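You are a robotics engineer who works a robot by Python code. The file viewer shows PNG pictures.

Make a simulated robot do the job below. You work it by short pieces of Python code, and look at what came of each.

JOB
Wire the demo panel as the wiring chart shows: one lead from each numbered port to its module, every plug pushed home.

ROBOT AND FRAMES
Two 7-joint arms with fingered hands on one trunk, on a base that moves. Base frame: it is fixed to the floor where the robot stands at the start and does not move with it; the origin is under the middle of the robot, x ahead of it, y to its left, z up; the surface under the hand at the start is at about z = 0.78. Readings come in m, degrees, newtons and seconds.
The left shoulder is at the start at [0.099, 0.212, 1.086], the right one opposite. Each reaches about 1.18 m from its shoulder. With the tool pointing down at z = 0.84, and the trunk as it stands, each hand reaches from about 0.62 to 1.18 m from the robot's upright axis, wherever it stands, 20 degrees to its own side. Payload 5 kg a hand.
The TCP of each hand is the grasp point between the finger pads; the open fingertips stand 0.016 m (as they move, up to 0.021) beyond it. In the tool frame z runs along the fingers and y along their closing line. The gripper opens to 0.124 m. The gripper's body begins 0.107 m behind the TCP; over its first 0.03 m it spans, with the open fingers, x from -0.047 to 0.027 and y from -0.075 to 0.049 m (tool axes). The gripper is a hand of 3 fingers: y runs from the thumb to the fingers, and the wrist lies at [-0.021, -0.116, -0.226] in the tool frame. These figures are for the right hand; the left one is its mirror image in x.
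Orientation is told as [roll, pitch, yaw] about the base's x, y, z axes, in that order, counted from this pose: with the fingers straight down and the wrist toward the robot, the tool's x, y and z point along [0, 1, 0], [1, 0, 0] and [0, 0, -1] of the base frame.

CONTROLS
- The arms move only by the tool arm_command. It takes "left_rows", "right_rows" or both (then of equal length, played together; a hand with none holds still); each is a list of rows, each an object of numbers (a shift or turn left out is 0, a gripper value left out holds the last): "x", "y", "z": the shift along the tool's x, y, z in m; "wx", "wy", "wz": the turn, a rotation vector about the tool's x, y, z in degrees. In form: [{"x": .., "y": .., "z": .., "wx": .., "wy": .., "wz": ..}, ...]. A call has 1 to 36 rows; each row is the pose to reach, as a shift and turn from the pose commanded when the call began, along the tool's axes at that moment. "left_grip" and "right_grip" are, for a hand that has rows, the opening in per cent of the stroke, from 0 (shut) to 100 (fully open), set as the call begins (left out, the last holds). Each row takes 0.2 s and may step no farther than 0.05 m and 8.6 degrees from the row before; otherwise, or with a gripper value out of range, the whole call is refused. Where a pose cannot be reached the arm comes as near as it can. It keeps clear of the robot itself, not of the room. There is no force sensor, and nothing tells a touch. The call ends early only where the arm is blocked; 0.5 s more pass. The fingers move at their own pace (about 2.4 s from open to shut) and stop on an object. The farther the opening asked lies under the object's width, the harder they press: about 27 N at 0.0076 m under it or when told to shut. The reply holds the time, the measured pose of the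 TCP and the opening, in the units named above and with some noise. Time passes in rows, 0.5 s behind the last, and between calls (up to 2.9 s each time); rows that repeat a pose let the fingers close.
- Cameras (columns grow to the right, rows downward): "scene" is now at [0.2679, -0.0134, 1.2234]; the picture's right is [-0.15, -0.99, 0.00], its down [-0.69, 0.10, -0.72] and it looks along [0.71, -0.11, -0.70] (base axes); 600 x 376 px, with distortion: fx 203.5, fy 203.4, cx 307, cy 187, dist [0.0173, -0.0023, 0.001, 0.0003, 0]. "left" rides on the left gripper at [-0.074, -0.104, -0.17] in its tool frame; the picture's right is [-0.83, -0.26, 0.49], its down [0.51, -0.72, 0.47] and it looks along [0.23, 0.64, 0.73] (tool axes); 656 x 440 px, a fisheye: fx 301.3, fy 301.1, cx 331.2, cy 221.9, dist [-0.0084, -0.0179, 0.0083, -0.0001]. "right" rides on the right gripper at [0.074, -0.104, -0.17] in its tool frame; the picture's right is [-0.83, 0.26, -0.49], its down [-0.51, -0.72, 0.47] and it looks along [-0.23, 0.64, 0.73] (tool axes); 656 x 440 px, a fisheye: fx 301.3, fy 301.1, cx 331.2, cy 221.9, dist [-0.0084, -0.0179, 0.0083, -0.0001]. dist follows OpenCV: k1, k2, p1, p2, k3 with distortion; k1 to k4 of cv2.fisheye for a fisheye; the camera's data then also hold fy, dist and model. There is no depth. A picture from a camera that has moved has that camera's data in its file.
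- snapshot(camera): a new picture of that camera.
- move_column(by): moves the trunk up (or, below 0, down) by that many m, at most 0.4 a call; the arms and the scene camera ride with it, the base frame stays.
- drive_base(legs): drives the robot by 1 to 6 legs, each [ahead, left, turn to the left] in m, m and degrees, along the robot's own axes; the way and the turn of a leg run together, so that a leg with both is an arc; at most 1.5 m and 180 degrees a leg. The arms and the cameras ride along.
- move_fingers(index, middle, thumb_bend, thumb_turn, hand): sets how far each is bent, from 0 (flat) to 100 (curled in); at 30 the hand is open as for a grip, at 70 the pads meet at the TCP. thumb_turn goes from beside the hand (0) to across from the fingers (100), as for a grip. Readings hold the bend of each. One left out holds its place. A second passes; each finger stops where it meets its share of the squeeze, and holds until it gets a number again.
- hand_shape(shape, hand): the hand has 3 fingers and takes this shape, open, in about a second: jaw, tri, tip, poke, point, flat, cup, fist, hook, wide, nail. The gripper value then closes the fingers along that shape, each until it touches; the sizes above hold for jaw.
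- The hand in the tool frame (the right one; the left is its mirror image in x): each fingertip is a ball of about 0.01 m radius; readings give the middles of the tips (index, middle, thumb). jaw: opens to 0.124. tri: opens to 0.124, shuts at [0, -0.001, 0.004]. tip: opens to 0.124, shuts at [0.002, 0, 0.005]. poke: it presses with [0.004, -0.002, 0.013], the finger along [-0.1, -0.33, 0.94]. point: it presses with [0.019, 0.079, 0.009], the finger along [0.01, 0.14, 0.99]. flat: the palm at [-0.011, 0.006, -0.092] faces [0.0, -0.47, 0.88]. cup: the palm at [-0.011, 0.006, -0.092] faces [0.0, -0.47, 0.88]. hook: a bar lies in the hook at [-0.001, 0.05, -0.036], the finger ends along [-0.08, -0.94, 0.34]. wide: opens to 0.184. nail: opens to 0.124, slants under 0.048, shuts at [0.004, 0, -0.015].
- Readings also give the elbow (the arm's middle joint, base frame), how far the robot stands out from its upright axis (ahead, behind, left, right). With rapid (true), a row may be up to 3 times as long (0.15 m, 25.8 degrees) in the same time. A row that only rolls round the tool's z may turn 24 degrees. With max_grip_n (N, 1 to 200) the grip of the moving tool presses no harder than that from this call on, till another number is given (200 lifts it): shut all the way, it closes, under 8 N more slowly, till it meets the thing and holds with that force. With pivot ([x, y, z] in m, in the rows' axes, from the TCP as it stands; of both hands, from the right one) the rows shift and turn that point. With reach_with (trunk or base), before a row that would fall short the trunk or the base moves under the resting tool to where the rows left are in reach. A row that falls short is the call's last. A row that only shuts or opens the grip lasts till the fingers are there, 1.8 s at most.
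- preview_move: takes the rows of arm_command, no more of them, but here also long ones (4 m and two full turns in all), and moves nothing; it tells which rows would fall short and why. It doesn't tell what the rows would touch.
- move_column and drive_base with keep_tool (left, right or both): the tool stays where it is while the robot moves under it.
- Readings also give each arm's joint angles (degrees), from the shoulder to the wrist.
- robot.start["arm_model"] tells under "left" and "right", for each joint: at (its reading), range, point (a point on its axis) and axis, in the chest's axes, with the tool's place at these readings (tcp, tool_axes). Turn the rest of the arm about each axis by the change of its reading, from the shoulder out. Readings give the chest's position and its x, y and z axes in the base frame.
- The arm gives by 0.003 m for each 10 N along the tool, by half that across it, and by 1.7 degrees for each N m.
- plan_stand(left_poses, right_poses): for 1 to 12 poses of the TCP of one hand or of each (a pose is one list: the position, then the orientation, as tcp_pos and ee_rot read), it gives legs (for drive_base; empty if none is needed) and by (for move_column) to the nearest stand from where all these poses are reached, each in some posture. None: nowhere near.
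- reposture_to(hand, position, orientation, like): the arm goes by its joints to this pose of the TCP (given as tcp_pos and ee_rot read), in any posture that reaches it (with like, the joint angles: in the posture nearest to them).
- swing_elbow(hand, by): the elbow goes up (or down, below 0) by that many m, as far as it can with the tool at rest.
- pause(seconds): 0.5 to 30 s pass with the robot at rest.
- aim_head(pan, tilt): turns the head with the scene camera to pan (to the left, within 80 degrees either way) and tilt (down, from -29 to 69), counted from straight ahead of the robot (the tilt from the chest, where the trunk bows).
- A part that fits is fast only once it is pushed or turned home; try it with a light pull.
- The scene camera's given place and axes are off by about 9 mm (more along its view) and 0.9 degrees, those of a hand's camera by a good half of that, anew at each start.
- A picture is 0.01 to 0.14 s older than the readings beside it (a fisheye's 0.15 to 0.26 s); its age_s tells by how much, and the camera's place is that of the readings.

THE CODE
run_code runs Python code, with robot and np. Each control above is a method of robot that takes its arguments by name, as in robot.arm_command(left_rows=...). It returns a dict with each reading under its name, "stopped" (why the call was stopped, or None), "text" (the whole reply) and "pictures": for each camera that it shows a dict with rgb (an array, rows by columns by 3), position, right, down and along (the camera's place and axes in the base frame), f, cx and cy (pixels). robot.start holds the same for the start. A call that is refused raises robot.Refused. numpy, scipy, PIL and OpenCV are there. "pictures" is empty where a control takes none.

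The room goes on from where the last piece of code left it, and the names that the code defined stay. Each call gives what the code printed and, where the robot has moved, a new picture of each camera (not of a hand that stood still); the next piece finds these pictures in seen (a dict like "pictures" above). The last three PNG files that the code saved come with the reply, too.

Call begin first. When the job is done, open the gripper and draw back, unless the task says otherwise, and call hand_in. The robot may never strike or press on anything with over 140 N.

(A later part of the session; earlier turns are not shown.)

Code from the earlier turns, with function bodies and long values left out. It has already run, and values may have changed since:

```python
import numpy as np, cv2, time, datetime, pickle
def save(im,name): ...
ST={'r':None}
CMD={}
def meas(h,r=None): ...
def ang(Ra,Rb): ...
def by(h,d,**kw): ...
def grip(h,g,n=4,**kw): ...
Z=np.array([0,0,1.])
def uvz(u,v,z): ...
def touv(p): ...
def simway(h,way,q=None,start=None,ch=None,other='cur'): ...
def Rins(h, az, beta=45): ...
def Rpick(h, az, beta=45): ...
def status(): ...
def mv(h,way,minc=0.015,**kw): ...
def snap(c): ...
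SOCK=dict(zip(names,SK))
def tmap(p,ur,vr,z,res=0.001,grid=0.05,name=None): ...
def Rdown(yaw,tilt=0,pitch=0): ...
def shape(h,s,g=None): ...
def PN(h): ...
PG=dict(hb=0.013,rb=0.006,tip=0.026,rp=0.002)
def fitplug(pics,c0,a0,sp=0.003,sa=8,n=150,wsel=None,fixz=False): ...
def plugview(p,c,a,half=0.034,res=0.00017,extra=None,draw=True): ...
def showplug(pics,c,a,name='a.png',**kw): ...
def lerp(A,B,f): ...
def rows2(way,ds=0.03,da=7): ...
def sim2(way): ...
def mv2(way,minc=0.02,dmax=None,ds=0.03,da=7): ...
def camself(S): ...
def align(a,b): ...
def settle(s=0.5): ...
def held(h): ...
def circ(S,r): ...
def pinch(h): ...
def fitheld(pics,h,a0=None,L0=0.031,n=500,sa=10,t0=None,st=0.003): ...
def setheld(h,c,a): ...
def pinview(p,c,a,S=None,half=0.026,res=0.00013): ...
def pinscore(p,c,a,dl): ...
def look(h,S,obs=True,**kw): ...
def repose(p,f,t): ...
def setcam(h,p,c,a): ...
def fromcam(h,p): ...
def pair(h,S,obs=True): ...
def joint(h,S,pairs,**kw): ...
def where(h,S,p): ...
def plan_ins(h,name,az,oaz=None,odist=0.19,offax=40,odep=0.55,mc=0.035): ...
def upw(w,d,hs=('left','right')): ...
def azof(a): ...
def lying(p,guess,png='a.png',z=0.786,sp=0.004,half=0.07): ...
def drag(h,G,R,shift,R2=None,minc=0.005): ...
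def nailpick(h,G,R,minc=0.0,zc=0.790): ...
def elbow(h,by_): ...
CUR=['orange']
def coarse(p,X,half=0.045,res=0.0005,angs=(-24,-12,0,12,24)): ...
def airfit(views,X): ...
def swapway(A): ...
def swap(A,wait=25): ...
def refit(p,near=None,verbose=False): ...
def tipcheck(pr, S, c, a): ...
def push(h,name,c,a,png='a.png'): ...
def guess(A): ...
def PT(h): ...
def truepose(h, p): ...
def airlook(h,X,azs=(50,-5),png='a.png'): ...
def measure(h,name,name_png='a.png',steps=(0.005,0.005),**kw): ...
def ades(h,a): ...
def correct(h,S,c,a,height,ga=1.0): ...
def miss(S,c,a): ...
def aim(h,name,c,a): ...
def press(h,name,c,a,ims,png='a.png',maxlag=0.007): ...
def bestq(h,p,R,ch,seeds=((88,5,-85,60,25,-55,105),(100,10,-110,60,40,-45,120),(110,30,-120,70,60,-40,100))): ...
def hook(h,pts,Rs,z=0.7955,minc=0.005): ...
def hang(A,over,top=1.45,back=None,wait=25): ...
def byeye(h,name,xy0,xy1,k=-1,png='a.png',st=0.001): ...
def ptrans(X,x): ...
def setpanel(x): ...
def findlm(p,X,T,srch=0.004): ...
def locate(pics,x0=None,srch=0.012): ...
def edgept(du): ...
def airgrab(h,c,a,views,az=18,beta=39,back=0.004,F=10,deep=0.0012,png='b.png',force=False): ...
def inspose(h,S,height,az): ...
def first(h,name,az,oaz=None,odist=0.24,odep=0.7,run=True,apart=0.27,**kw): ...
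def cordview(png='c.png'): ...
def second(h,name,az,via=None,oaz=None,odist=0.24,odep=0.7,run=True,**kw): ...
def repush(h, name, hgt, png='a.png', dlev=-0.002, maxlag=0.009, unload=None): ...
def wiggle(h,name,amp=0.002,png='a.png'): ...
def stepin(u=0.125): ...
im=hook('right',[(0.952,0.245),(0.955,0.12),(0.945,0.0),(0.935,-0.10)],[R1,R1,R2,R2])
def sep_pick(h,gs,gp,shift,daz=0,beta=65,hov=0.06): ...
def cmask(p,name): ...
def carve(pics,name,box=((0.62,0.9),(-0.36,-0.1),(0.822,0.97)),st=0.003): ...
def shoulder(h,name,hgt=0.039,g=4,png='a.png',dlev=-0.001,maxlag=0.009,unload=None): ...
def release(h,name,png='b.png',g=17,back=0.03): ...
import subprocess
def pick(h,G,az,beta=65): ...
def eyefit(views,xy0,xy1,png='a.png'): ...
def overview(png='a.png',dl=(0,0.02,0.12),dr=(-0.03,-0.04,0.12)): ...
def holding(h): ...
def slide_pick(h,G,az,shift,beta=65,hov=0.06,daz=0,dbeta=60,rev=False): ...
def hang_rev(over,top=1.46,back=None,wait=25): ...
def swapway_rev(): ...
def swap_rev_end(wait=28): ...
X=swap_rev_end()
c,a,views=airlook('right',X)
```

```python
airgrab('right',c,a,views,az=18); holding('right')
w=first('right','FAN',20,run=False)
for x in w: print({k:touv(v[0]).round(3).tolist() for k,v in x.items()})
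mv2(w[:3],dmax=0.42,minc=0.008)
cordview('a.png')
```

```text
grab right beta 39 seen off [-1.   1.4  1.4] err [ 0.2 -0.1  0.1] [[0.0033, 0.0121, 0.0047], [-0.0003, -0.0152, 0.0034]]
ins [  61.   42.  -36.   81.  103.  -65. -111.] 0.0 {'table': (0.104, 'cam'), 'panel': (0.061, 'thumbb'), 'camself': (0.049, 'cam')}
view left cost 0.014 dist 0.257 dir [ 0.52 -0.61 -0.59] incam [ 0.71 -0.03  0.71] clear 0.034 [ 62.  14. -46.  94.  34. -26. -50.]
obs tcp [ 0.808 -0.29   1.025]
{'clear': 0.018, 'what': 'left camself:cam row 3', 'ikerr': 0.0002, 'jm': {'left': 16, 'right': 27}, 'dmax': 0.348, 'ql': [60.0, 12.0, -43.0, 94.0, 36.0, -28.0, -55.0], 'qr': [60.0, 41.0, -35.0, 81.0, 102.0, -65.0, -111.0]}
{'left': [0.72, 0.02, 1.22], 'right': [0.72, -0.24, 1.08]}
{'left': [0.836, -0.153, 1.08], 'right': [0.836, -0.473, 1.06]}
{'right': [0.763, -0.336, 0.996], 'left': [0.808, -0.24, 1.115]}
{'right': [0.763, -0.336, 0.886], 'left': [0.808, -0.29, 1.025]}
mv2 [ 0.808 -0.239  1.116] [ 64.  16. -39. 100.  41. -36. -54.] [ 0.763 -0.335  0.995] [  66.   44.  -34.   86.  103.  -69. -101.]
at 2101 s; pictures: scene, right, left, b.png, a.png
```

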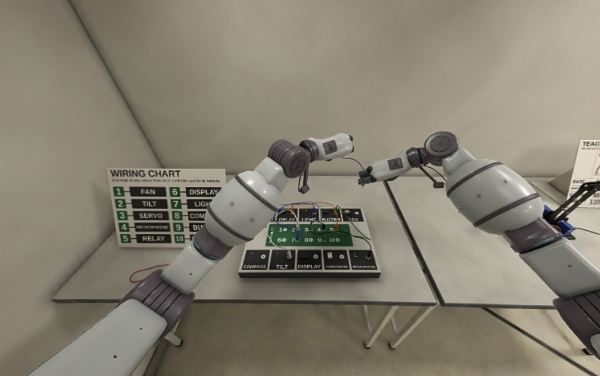

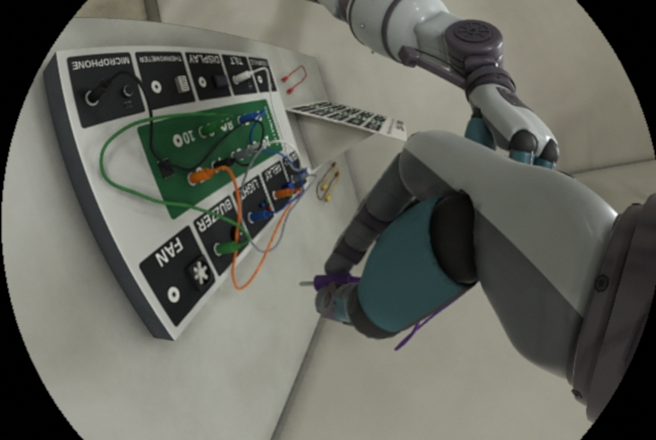

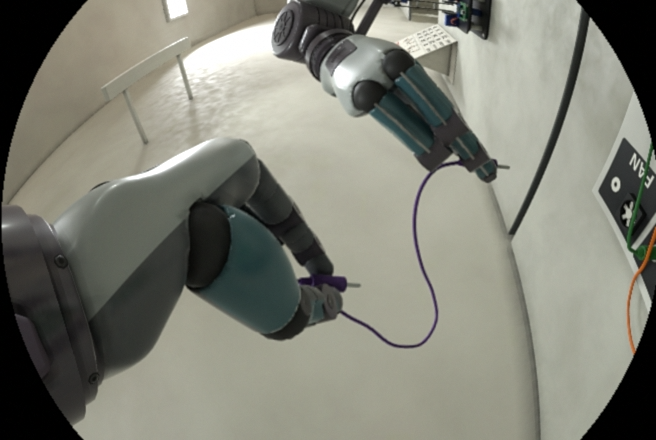

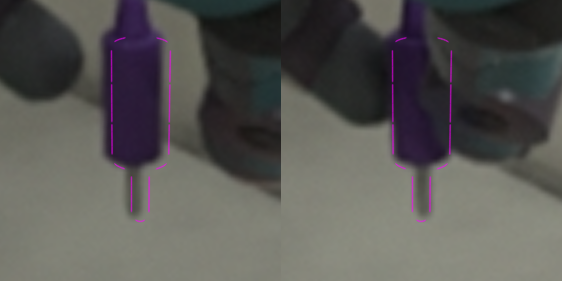

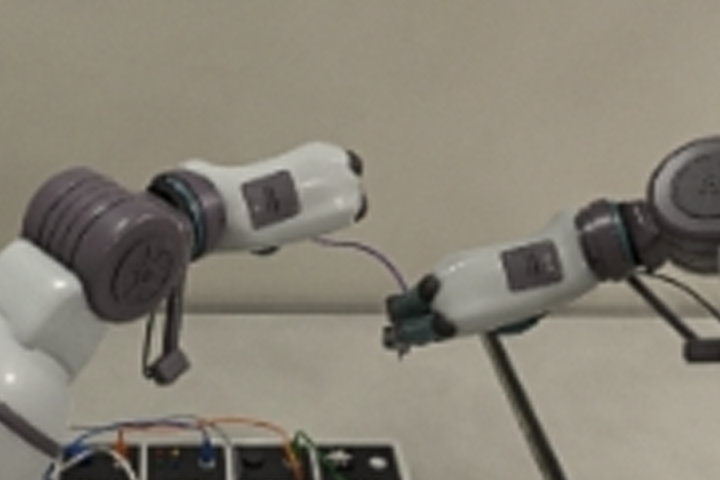

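```python
mv2(w[3:],dmax=0.42,minc=0.008)
c,a=measure('right','FAN')
```

```text
mv2 [ 0.809 -0.289  1.025] [ 60.  12. -43.  94.  36. -28. -56.] [ 0.762 -0.335  0.887] [  60.   41.  -34.   81.  102.  -66. -111.]
pin [-0.4  1.3 22.3] axis [-0.037  0.027 -0.999] s 4.6 [ 0.2  0.3 -0.1 -0.  -0.6] a_tool [ 0.65 -0.12  0.75]
[[0.0033, 0.0121, 0.0047], [0.0008, -0.0146, 0.0032]] 0.0087
at 2105 s; pictures: scene, right, left, a.png
```

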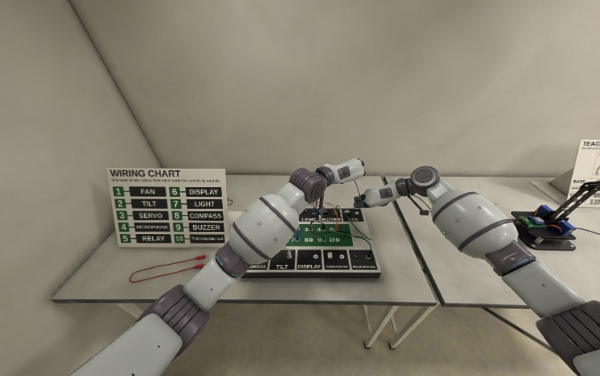

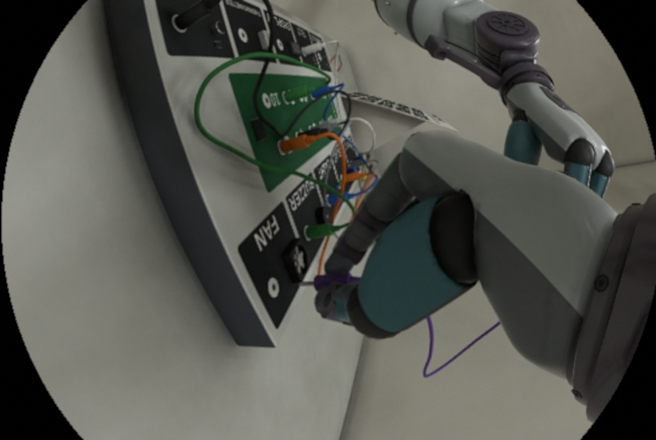

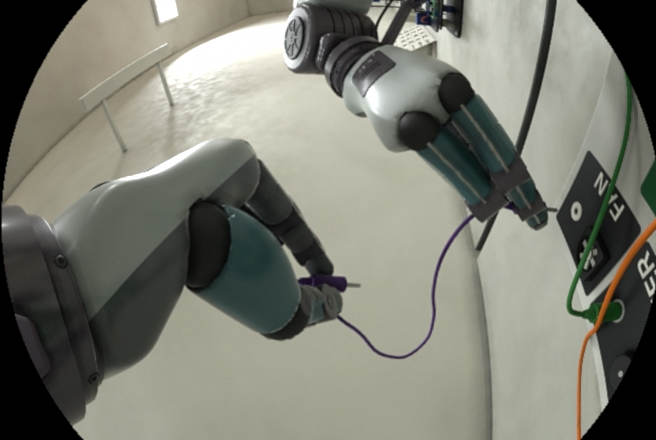

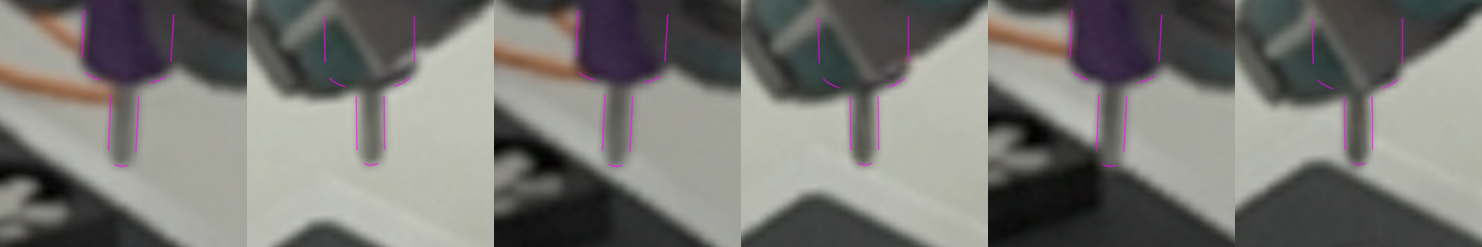

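```python
push('right','FAN',c,a)
```

```text
refit: few marks 2
tip [ 0.4 -0.3  0.9] seen [(-0.6, 0.28), (-0.8, 0.51)] fix [-0.5 -0.8] axis [-0.  0. -1.]
tip [-0.6 -0.7  1. ] seen [(0.0, 0.26), (-0.0, 0.52)] fix [0.5 0.6] axis [-0.01 -0.01 -1.  ]
refit: few marks 2
[([-0.1, 0.6, -3.3], 0.7, 0.0008), ([-0.2, 0.4, -8.3], 0.7, 0.0), ([-0.8, 0.1, -10.3], 3.8, -0.0013), ([-0.3, -0.1, -14.8], 3.3, -0.0013), ([-0.1, -0.9, -15.1], 6.0, -0.0002), ([-0.0, -1.0, -15.1], 7.9, -0.0014)] 0.0068
at 2119 s; pictures: scene, right, a.png
```

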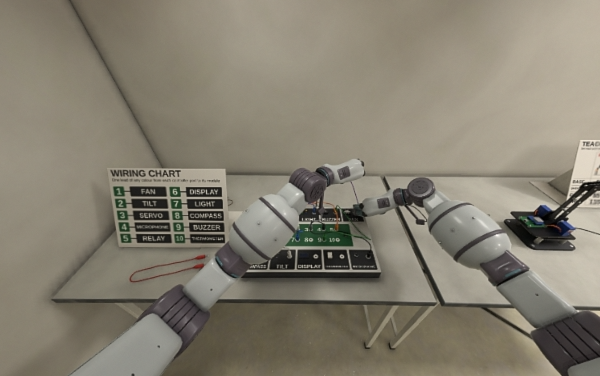

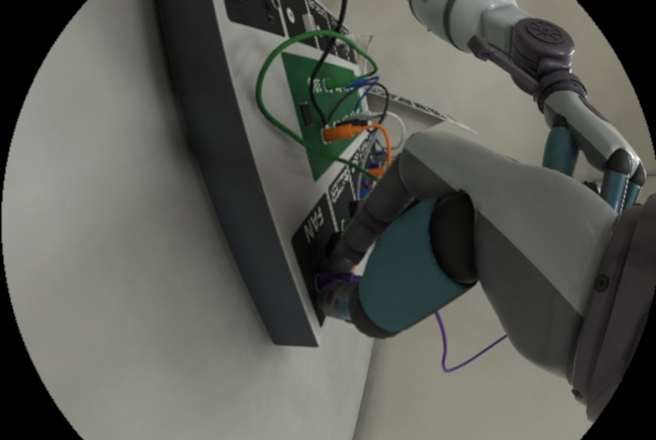

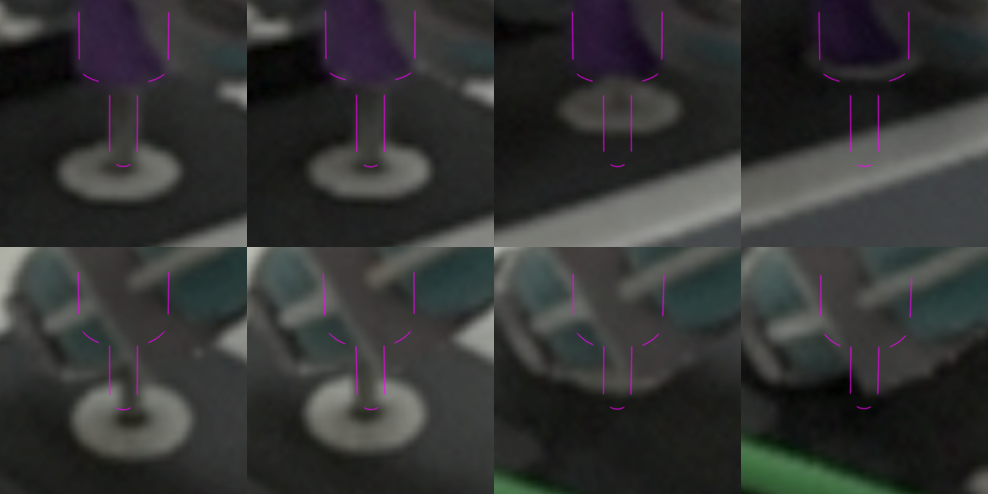

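```python
release('right','FAN')
w=second('left','1',0,run=False)
for x in w: print({k:touv(v[0]).round(3).tolist() for k,v in x.items()})
save(snap('left')['rgb'],'c.png')
```

```text
refit: few marks 2
seat FAN [-0.6 -0.1 13.3] [-0.008  0.023 -1.   ] 3.7
ins [ 52.  42. -43. 110.  61. -43. -58.] 0.0001 {'table': (0.104, 'cam'), 'panel': (0.054, 'cam'), 'camself': (0.065, 'cam')}
view right cost 0.001 dist 0.241 dir [ 0.35  0.74 -0.58] incam [-0.64 -0.01  0.77] clear 0.041 [ 60.  33. -46.  98.  74. -25. -59.]
obs tcp [ 0.768 -0.094  0.967]
{'clear': 0.032, 'what': 'right camself:cam row 10', 'ikerr': 0.0, 'jm': {'left': 30, 'right': 40}, 'dmax': 0.428, 'ql': [51.0, 42.0, -42.0, 110.0, 61.0, -43.0, -59.0], 'qr': [57.0, 30.0, -42.0, 98.0, 73.0, -29.0, -61.0]}
{'right': [0.706, -0.417, 1.08]}
{'left': [0.675, -0.037, 0.956]}
{'left': [0.675, -0.037, 0.886]}
{'right': [0.768, -0.094, 1.08]}
{'left': [0.675, -0.037, 0.886], 'right': [0.768, -0.094, 0.967]}
at 2125 s; pictures: scene, right, b.png, c.png
```

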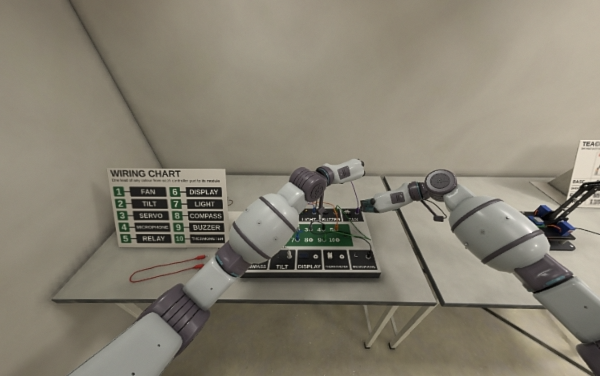

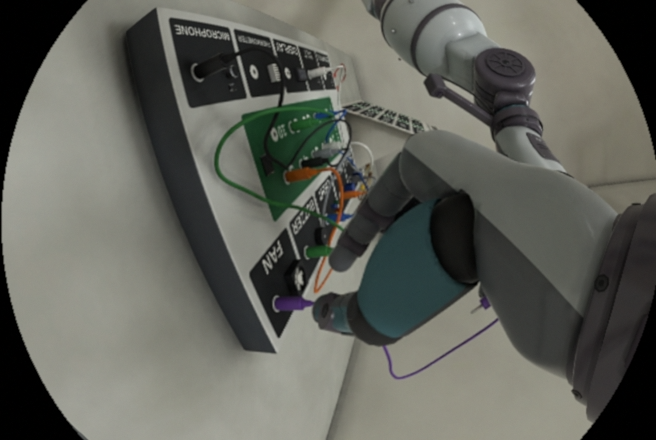

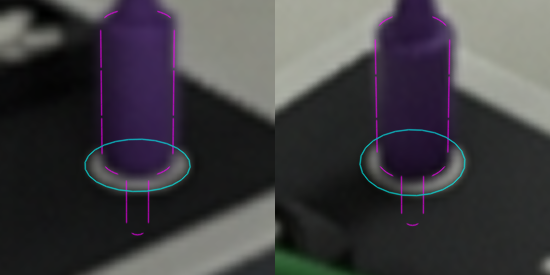

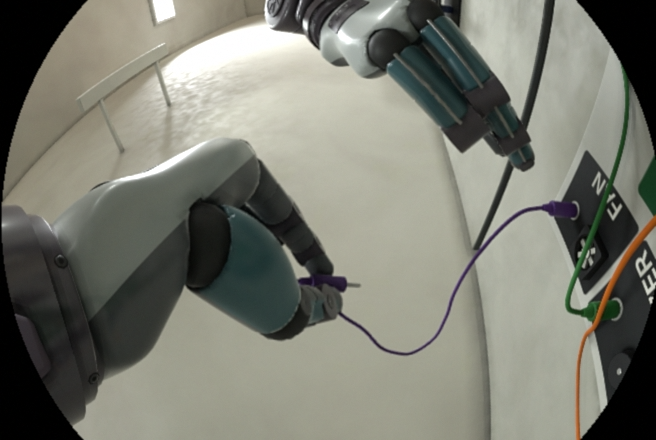

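```python
Rl=w[2]['left'][1]
mv2([w[0],{'left':(uvz(0.69,-0.10,0.99),Rl)},{'left':(uvz(0.672,-0.04,0.965),Rl)},{'left':(uvz(0.672,-0.037,0.925),Rl)}],minc=0.01,ds=0.02)
cordview('a.png')
```

```text
mv2 [ 0.672 -0.035  0.926] [ 52.  42. -39. 113.  61. -48. -56.] [ 0.705 -0.416  1.08 ] [  63.   55.  -27.   95.  110.  -72. -100.]
at 2131 s; pictures: scene, right, left, a.png
```

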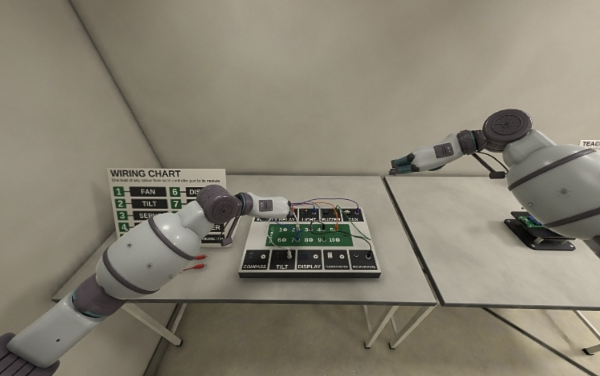

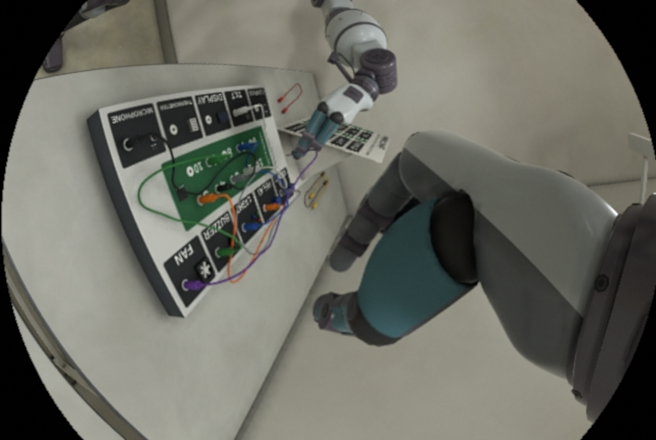

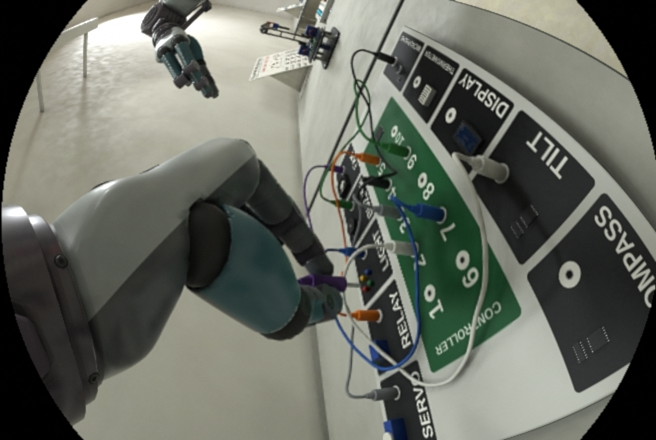

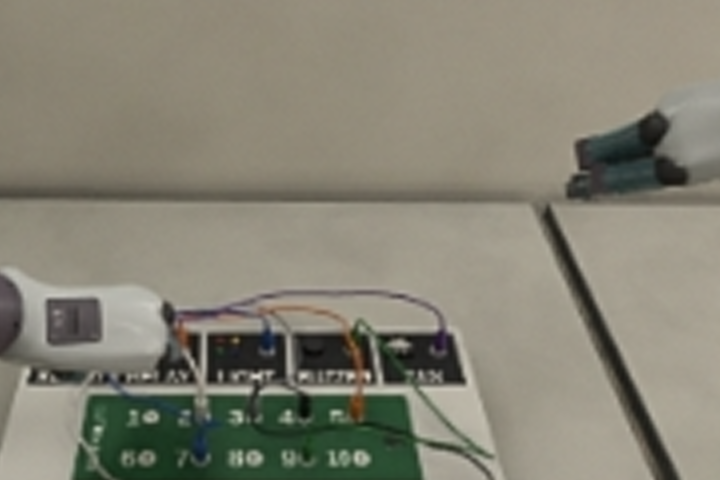

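```python
mv2(w[2:],minc=0.01,ds=0.025)
c,a=measure('left','1')
```

```text
mv2 [ 0.674 -0.036  0.888] [ 50.  41. -40. 110.  61. -45. -59.] [ 0.767 -0.094  0.964] [ 57.  30. -42.  98.  74. -29. -62.]
pin [-1.7 -1.3 22.3] axis [ 0.004 -0.023 -1.   ] s 2.3 [ 0.   0.2 -0.7  0.  -0. ] a_tool [-0.62 -0.13  0.77]
[[-0.002, 0.0134, 0.0047], [0.0004, -0.0143, 0.0028]] 0.0111
at 2138 s; pictures: scene, right, left, a.png
```

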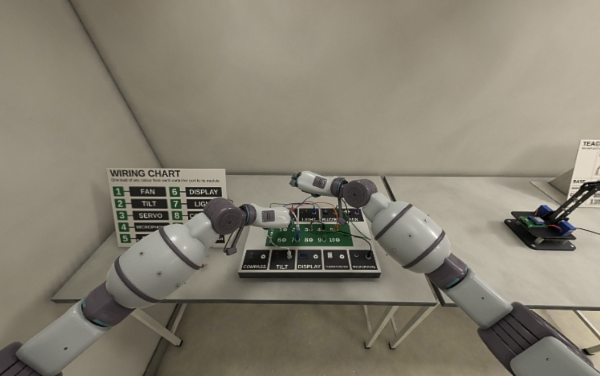

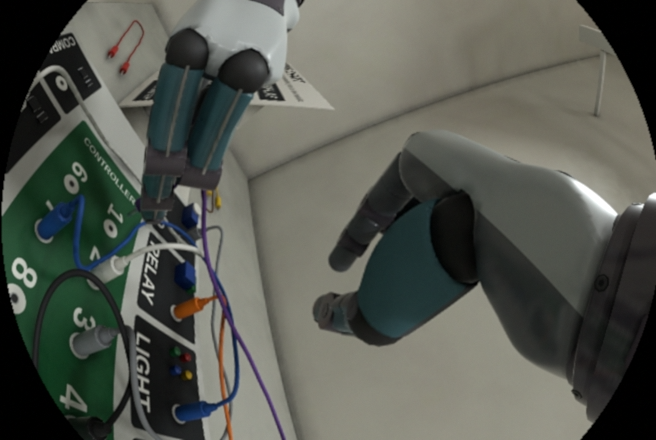

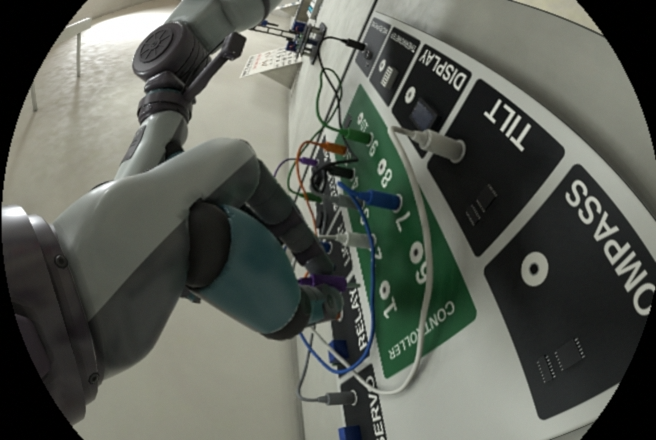

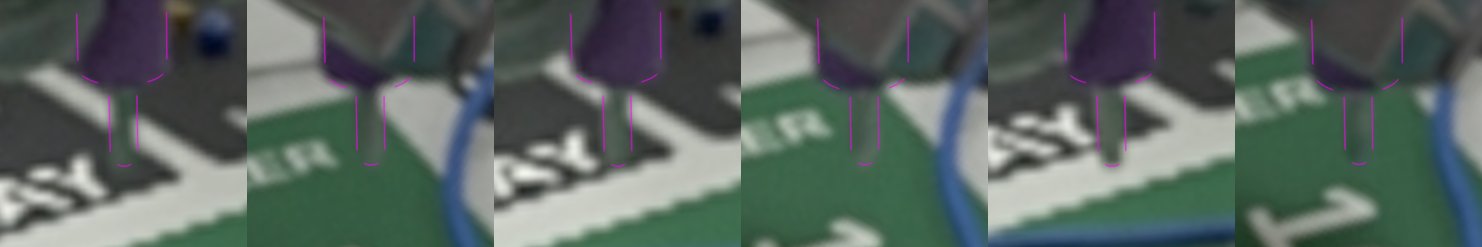

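```python
push('left','1',c,a)
```

```text
tip [-0.4  0.9  0.1] seen [(0.7, 0.45), (0.5, 0.2)] fix [ 0.3 -0. ] axis [ 0. -0. -1.]
tip [-0.4 -0.3  1.4] seen [(-0.5, 0.46), (0.4, 0.2)] fix [-0.1  0.1] axis [ 0. -0. -1.]
[([0.2, 0.4, -3.2], 0.4, 0.0004), ([-0.4, 0.3, -7.2], 1.3, 0.0004), ([-0.1, -1.4, -9.4], 4.2, 0.0007), ([-0.0, -0.9, -10.0], 7.6, -0.0005)] 0.0096
at 2149 s; pictures: scene, left, a.png
```

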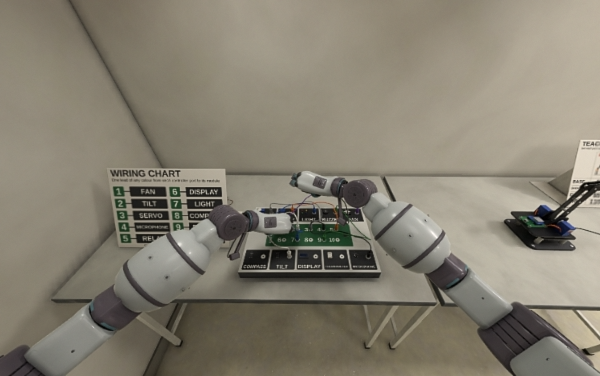

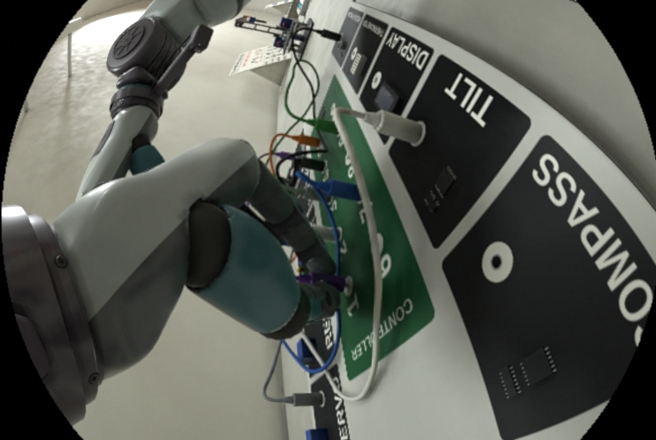

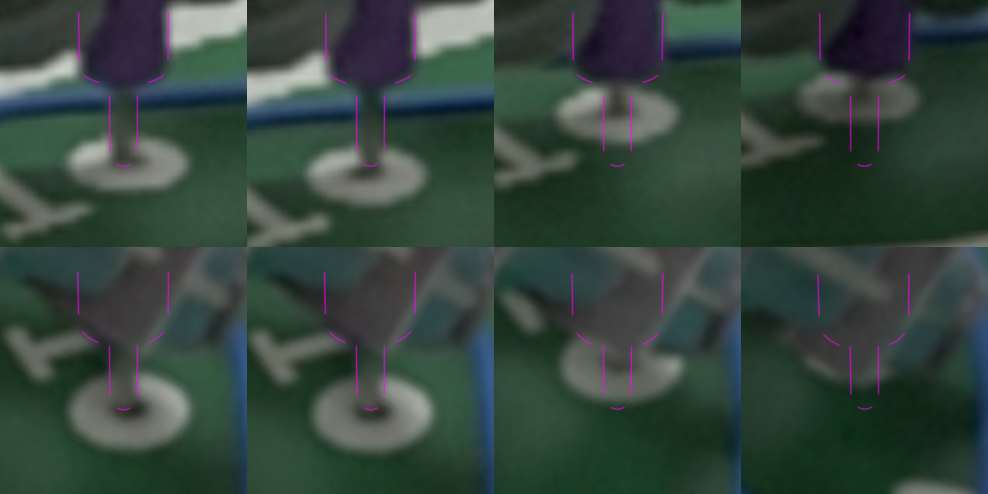

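```python
def more(h,name,n=2,dz=0.002,png='a.png'):
    S=SOCK[name]; pr=pair(h,S,False); c,a=fromcam(h,pr[0]); z0=(c+PG['tip']*a-S)[2]; l0=ST['lag']; tot=0; log=[]
    for k in range(n):
        by(h,-dz*Z,ds=0.002,hold=1,quiet=True); tot+=dz
        pr=pair(h,S,False); c,a=fromcam(h,pr[0]); e=touv(c+PG['tip']*a-S); lag=l0+e[2]-(z0-tot)
        log.append((np.round(e*1000,1).tolist(),round(float(lag)*1000,1),ST['r'][h+'_fingertips'][2][0]))
        if e[2]<-0.0145: break
    ST['lag']=lag; print(log); pr=pair(h,S); save(np.hstack([pinview(p,c,a,half=0.016) for p in pr]),png)
more('left','1')
```

```text
[([0.4, -0.2, -13.9], 5.8, -0.001), ([0.5, -0.1, -14.1], 7.5, -0.001)]
at 2153 s; pictures: scene, left, a.png
```

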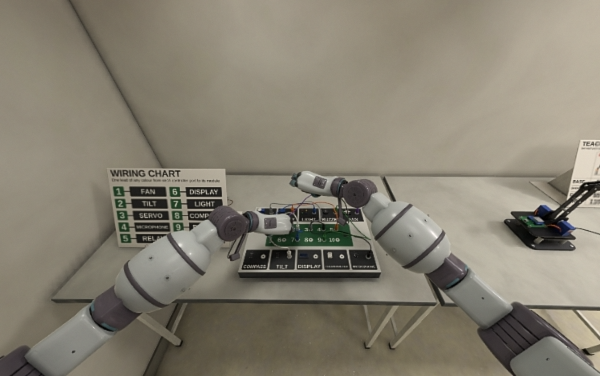

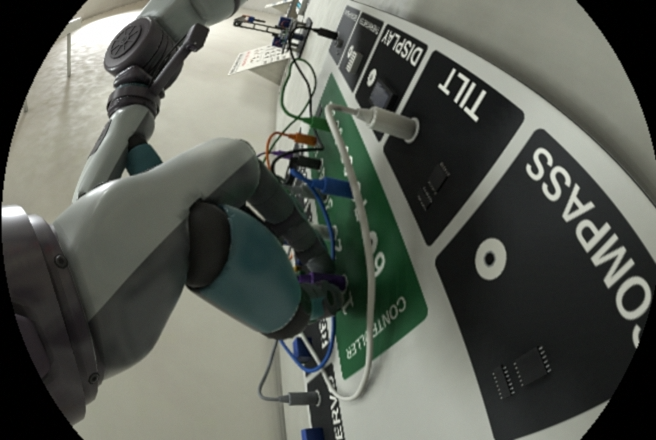

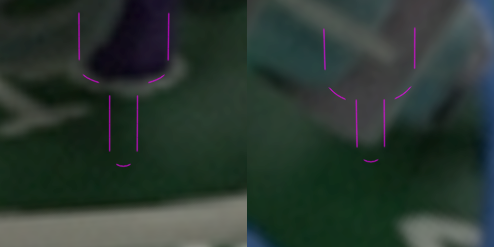

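```python
release('left','1',back=0.022)
```

```text
seat 1 [-0.3  0.2 12.9] [ 0.014  0.003 -1.   ] 4.5
at 2158 s; pictures: scene, left, b.png
```

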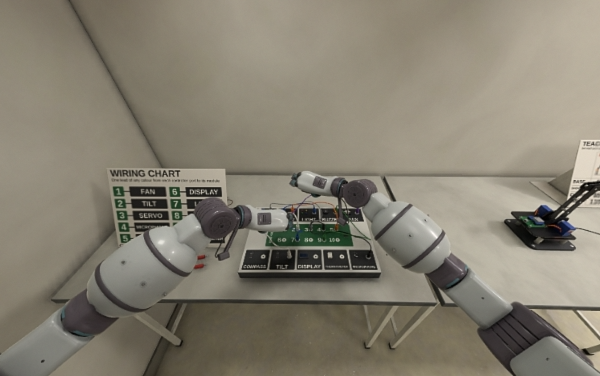

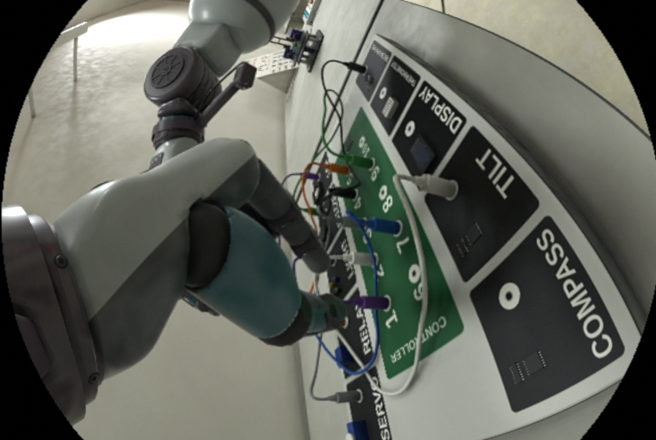

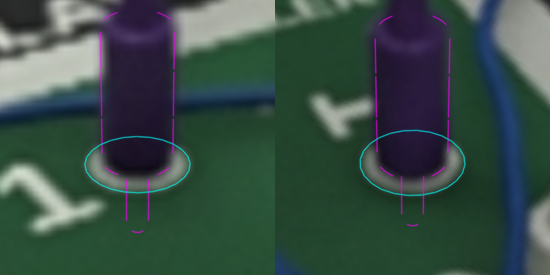

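```python
overview('a.png',dl=(-0.04,0.0,0.12))
tmap(refit(snap('left')),(0.48,0.85),(-0.4,0.12),0.82,0.0006,grid=0,name='b.png')
```

```text
mv2 [0.601 0.03  1.2  ] [ 70.  53. -28. 125.  88. -70. -62.] [ 0.718 -0.25   1.098] [ 79.  44. -44. 102.  87. -72. -65.]
at 2162 s; pictures: scene, right, left, a.png, b.png
```

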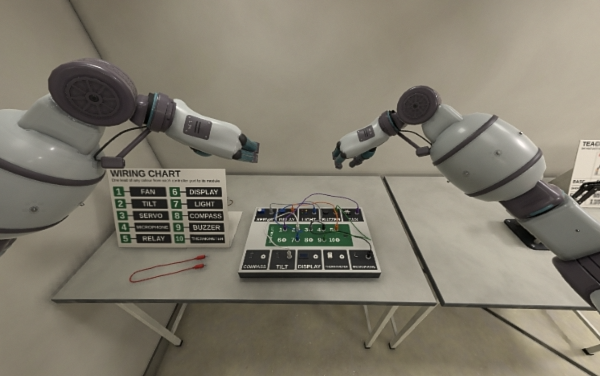

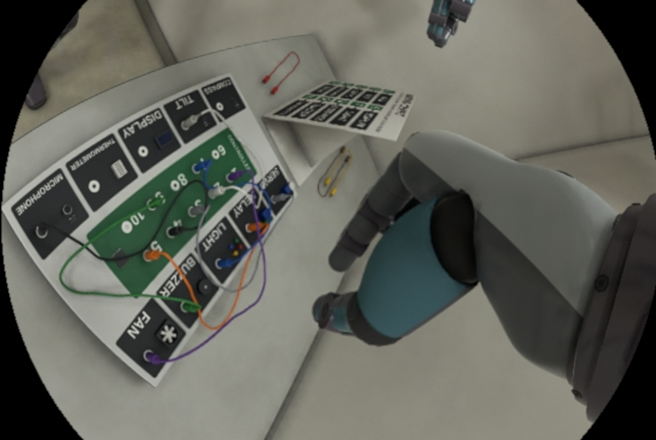

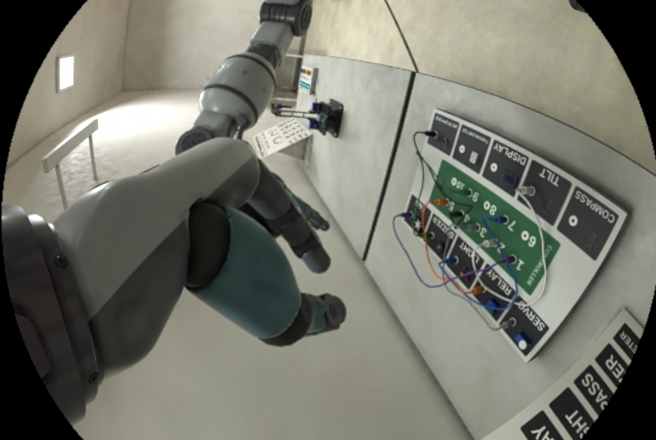

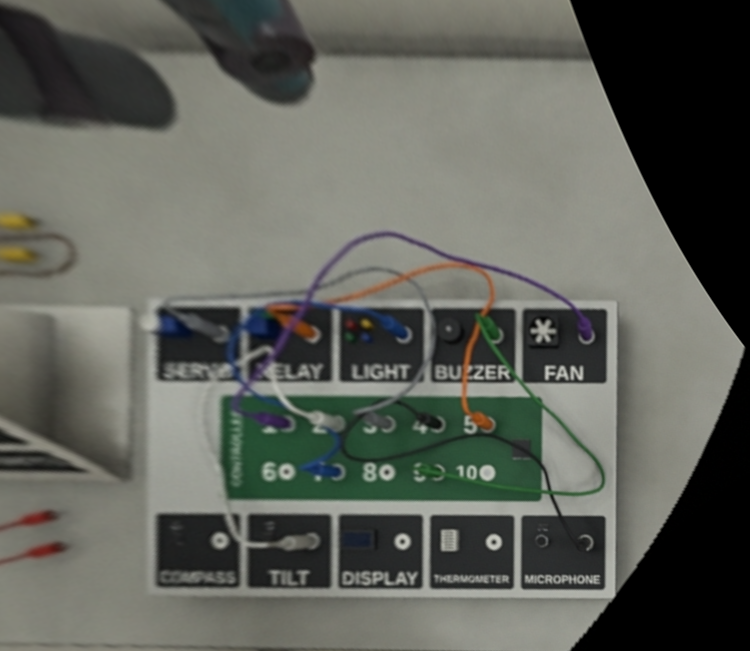

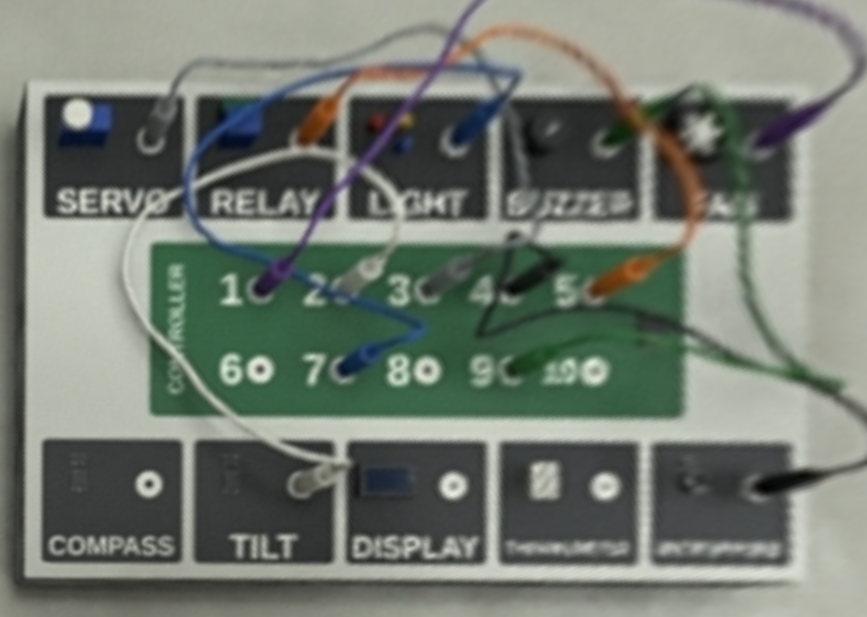

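```python
CUR[0]='brown'
mv('right',(uvz(0.75,-0.20,1.12),Rdown(30)),quiet=True,minc=0.005)
stepin()
mv('right',[(uvz(0.88,-0.05,1.08),Rdown(30))],quiet=True,minc=0.01)
print(touv(ST['r']['right_elbow']).round(3))
dz=1.2-ST['r']['right_elbow'][2]
if dz>0.02: elbow('right',dz)
way=[(uvz(0.93,0.17,0.92),Rpick('right',110,58))]
print(simway('right',way))
mv('right',way,quiet=True,minc=0.01); print(touv(ST['r']['right_elbow']).round(3)); status()
settle(); A=snap('right'); tmap(A,(0.78,1.02),(0.15,0.6),0.784,0.0005,grid=0.02,name='a.png')
```

```text
base [ 0.126 -0.119 -0.4  ]
[ 0.598 -0.476  1.116]
elbow [ 0.611 -0.516  1.196] [ 97.   26.1 -70.6 100.3  55.4 -76.   39.8] [ 1.2  0.6 -1.7]
{'clear': 0.084, 'what': 'chart:cam', 'ikerr': np.float64(0.0), 'jm': 29, 'q': array([ 81.,   6., -67.,  71.,  54., -49.,  48.])}
[ 0.603 -0.346  1.07 ]
left [ 0.673 -0.007  1.281] [ 73.5  55.4 -21.8 140.4  85.  -68.2 -49.9] {'camself': (0.039, 'cam')}
right [0.931 0.172 0.919] [ 81.6   5.4 -67.1  70.7  53.9 -49.   47.8] {'panel': (0.112, 'bulge1'), 'chart': (0.082, 'cam'), 'camself': (0.111, 'cam')}
at 2174 s; pictures: scene, right, left, a.png
```

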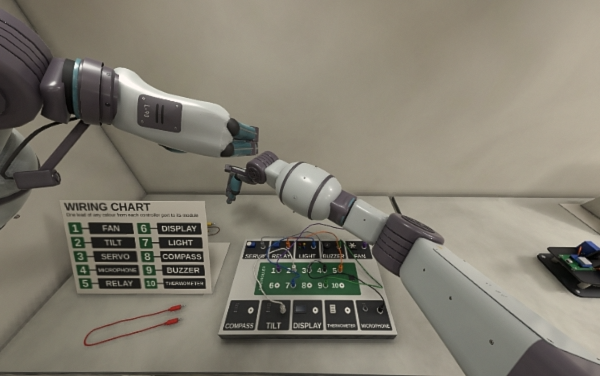

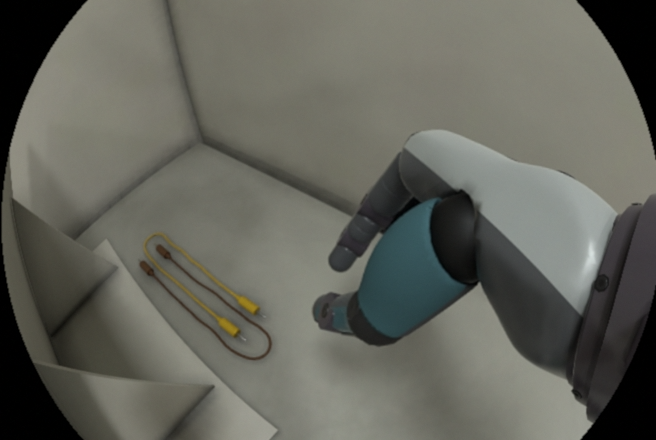

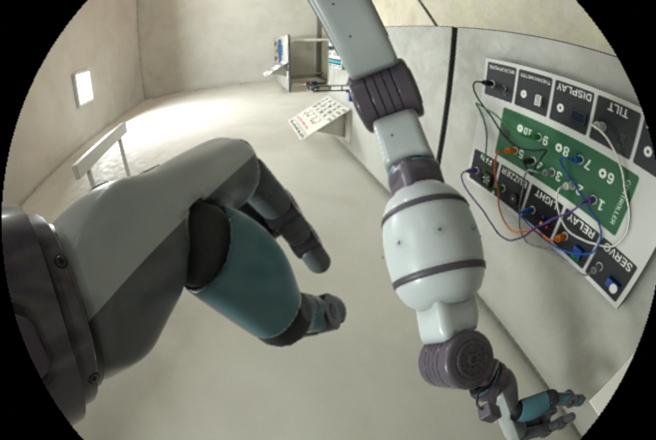

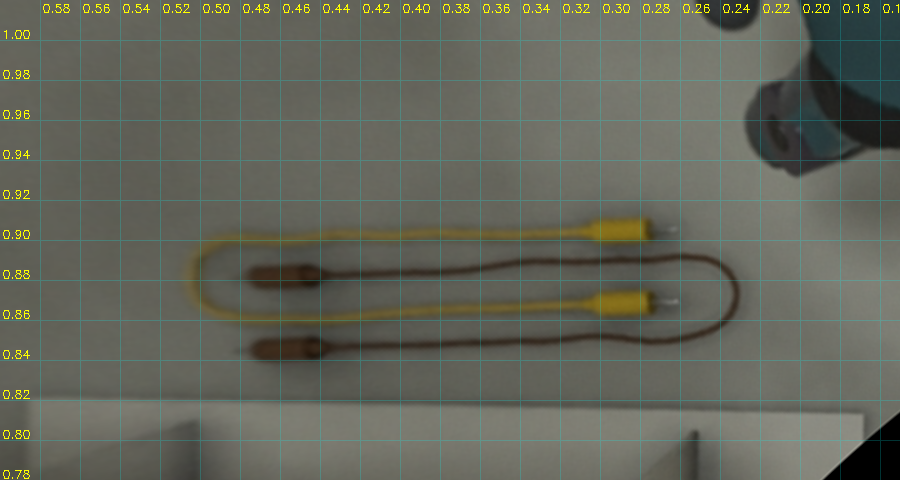

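```python
R0=Rpick('right',120,54); R1=Rpick('right',110,58); R2=Rpick('right',95,66)
pts=[(0.872,0.247),(0.885,0.16),(0.935,0.06),(0.975,-0.02),(0.985,-0.11)]; Rs=[R0,R1,R1,R2,R2]
def tp(uv,R,zz): p=uvz(uv[0],uv[1],0)-R@np.array([-0.003,0,0.015]); p[2]=zz; return p
mv('right',(uvz(0.90,0.21,0.87),R0),quiet=True,minc=0.01)
dz=1.13-ST['r']['right_elbow'][2]
if dz>0.02: elbow('right',dz)
print(simway('right',[(tp(pts[0],R0,0.83),R0)]+[(tp(p,R,0.7955),R) for p,R in zip(pts,Rs)]))
im=hook('right',pts,Rs)
mv('right',(uvz(0.96,0.03,0.90),Rpick('right',85,62)),quiet=True,minc=0.01); settle()
A=snap('right'); tmap(A,(0.80,1.08),(-0.1,0.4),0.784,0.0006,grid=0.02,name='a.png'); save(im,'b.png')
```

```text
!! off by 0.001 39.2
Traceback (most recent call last):
  File "code192", line 4, in <module>
    mv('right',(uvz(0.90,0.21,0.87),R0),quiet=True,minc=0.01)
    ~~^^^^^^^^^^^^^^^^^^^^^^^^^^^^^^^^^^^^^^^^^^^^^^^^^^^^^^^
Halt: fell short
at 2174 s; pictures: scene, right
```

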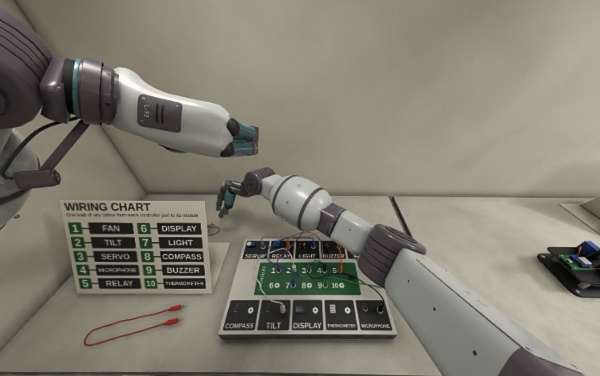

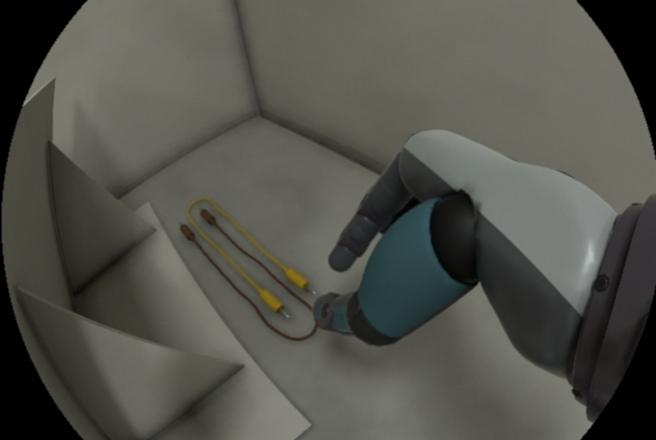

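```python
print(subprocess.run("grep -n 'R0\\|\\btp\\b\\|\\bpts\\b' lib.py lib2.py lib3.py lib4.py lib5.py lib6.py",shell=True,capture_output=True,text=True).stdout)
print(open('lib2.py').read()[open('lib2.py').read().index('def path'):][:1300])
```

```text
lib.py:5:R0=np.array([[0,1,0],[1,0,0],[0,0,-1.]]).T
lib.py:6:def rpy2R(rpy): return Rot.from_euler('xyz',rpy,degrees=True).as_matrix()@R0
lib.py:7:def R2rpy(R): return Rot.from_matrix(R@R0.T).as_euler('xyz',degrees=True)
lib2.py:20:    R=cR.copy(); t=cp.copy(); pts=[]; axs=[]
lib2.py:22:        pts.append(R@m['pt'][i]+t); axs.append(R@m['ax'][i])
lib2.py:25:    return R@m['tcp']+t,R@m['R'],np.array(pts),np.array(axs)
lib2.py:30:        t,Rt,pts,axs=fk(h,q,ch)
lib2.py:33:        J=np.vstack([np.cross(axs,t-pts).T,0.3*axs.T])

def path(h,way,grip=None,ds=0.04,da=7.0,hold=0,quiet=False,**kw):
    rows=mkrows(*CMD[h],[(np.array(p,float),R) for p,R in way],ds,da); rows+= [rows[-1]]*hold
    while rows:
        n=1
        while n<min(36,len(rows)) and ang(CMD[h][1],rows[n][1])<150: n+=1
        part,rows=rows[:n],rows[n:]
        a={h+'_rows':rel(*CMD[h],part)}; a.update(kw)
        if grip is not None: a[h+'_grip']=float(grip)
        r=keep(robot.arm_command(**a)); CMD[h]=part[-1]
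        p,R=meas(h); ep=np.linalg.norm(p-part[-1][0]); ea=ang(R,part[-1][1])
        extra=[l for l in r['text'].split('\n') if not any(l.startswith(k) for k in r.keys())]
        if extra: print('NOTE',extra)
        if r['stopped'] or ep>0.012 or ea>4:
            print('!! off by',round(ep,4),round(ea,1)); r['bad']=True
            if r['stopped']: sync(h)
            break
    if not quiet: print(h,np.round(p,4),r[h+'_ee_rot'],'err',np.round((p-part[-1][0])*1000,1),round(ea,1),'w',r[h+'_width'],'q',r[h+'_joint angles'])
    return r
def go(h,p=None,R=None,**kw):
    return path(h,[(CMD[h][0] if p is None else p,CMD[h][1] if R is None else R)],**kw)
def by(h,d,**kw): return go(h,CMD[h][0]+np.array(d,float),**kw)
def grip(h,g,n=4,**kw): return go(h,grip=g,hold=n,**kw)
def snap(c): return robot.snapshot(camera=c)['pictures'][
at 2174 s; pictures: none, as the robot has not moved
```

```python
R0=np.array([[0,1,0],[1,0,0],[0,0,-1.]]).T
print(ang(meas('right')[1],CMD['right'][1])); assert ang(meas('right')[1],CMD['right'][1])<1.5
Ha=Rpick('right',120,54); Hb=Rpick('right',110,58); Hc=Rpick('right',95,66)
hp=[(0.872,0.247),(0.885,0.16),(0.935,0.06),(0.975,-0.02),(0.985,-0.11)]; Hs=[Ha,Hb,Hb,Hc,Hc]
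dz=1.13-ST['r']['right_elbow'][2]
if dz>0.02: elbow('right',dz)
print(simway('right',[(tp(hp[0],Ha,0.83),Ha)]+[(tp(p,R,0.7955),R) for p,R in zip(hp,Hs)]))
im=hook('right',hp,Hs)
mv('right',(uvz(0.96,0.03,0.90),Rpick('right',85,62)),quiet=True,minc=0.01); settle()
A=snap('right'); tmap(A,(0.80,1.08),(-0.1,0.4),0.784,0.0006,grid=0.02,name='a.png'); save(im,'b.png')
```

```text
0.14142134726243008
elbow [ 0.629 -0.335  1.133] [ 91.7   4.2 -90.8  63.2  84.9 -30.1  35.2] [-1.   0.4  1.2]
{'clear': 0.011, 'what': 'chart:cam', 'ikerr': np.float64(0.0001), 'jm': 23, 'q': array([  94.,   28., -100.,   76.,   54.,  -29.,   72.])}
z 0.7979
z 0.7984 [0.883 0.16  0.796]
z 0.797 [0.933 0.059 0.794]
z 0.798 [ 0.973 -0.021  0.795]
z 0.796 [ 0.982 -0.108  0.793]
at 2199 s; pictures: scene, right, a.png, b.png
```

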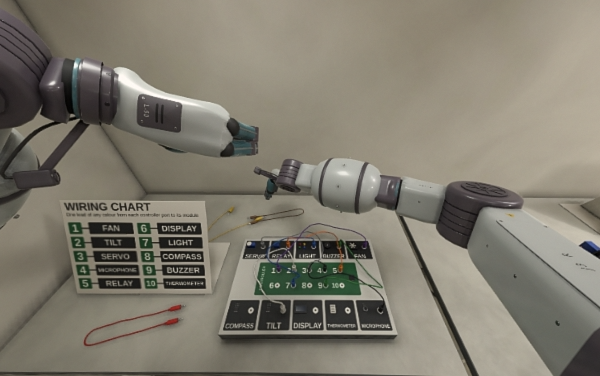

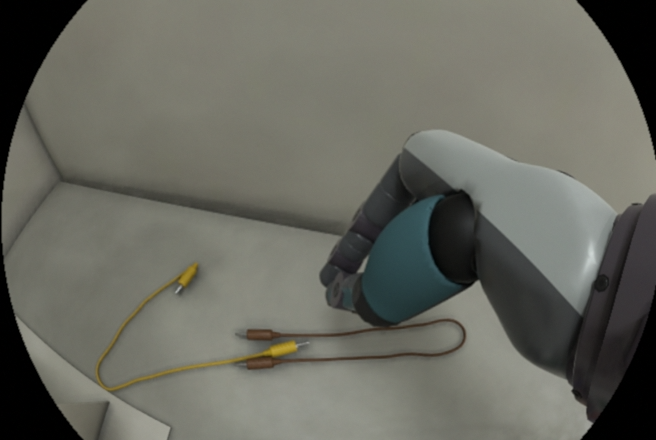

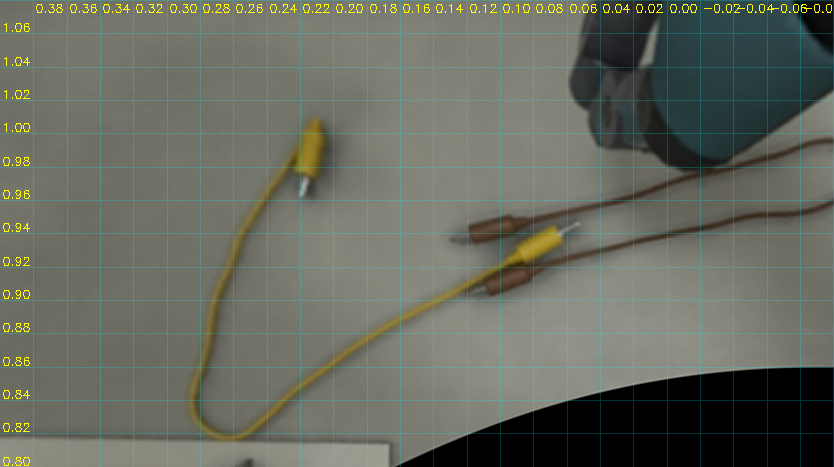

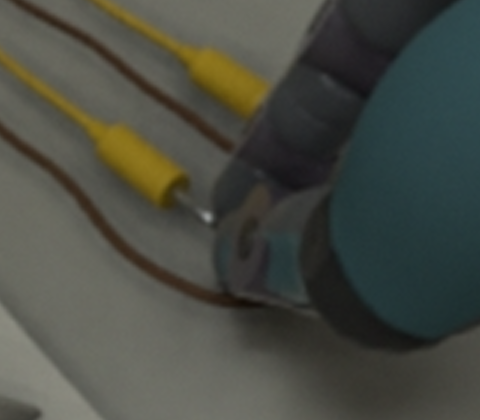

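```python
grip('right',25,n=2,quiet=True)
mv('right',(uvz(0.98,0.10,0.89),Rpick('right',88,62)),quiet=True,minc=0.01); settle(2)
A=snap('right'); tmap(A,(0.80,1.06),(0.02,0.36),0.786,0.0004,grid=0.02,name='a.png')
```

```text
at 2203 s; pictures: scene, right, a.png
```

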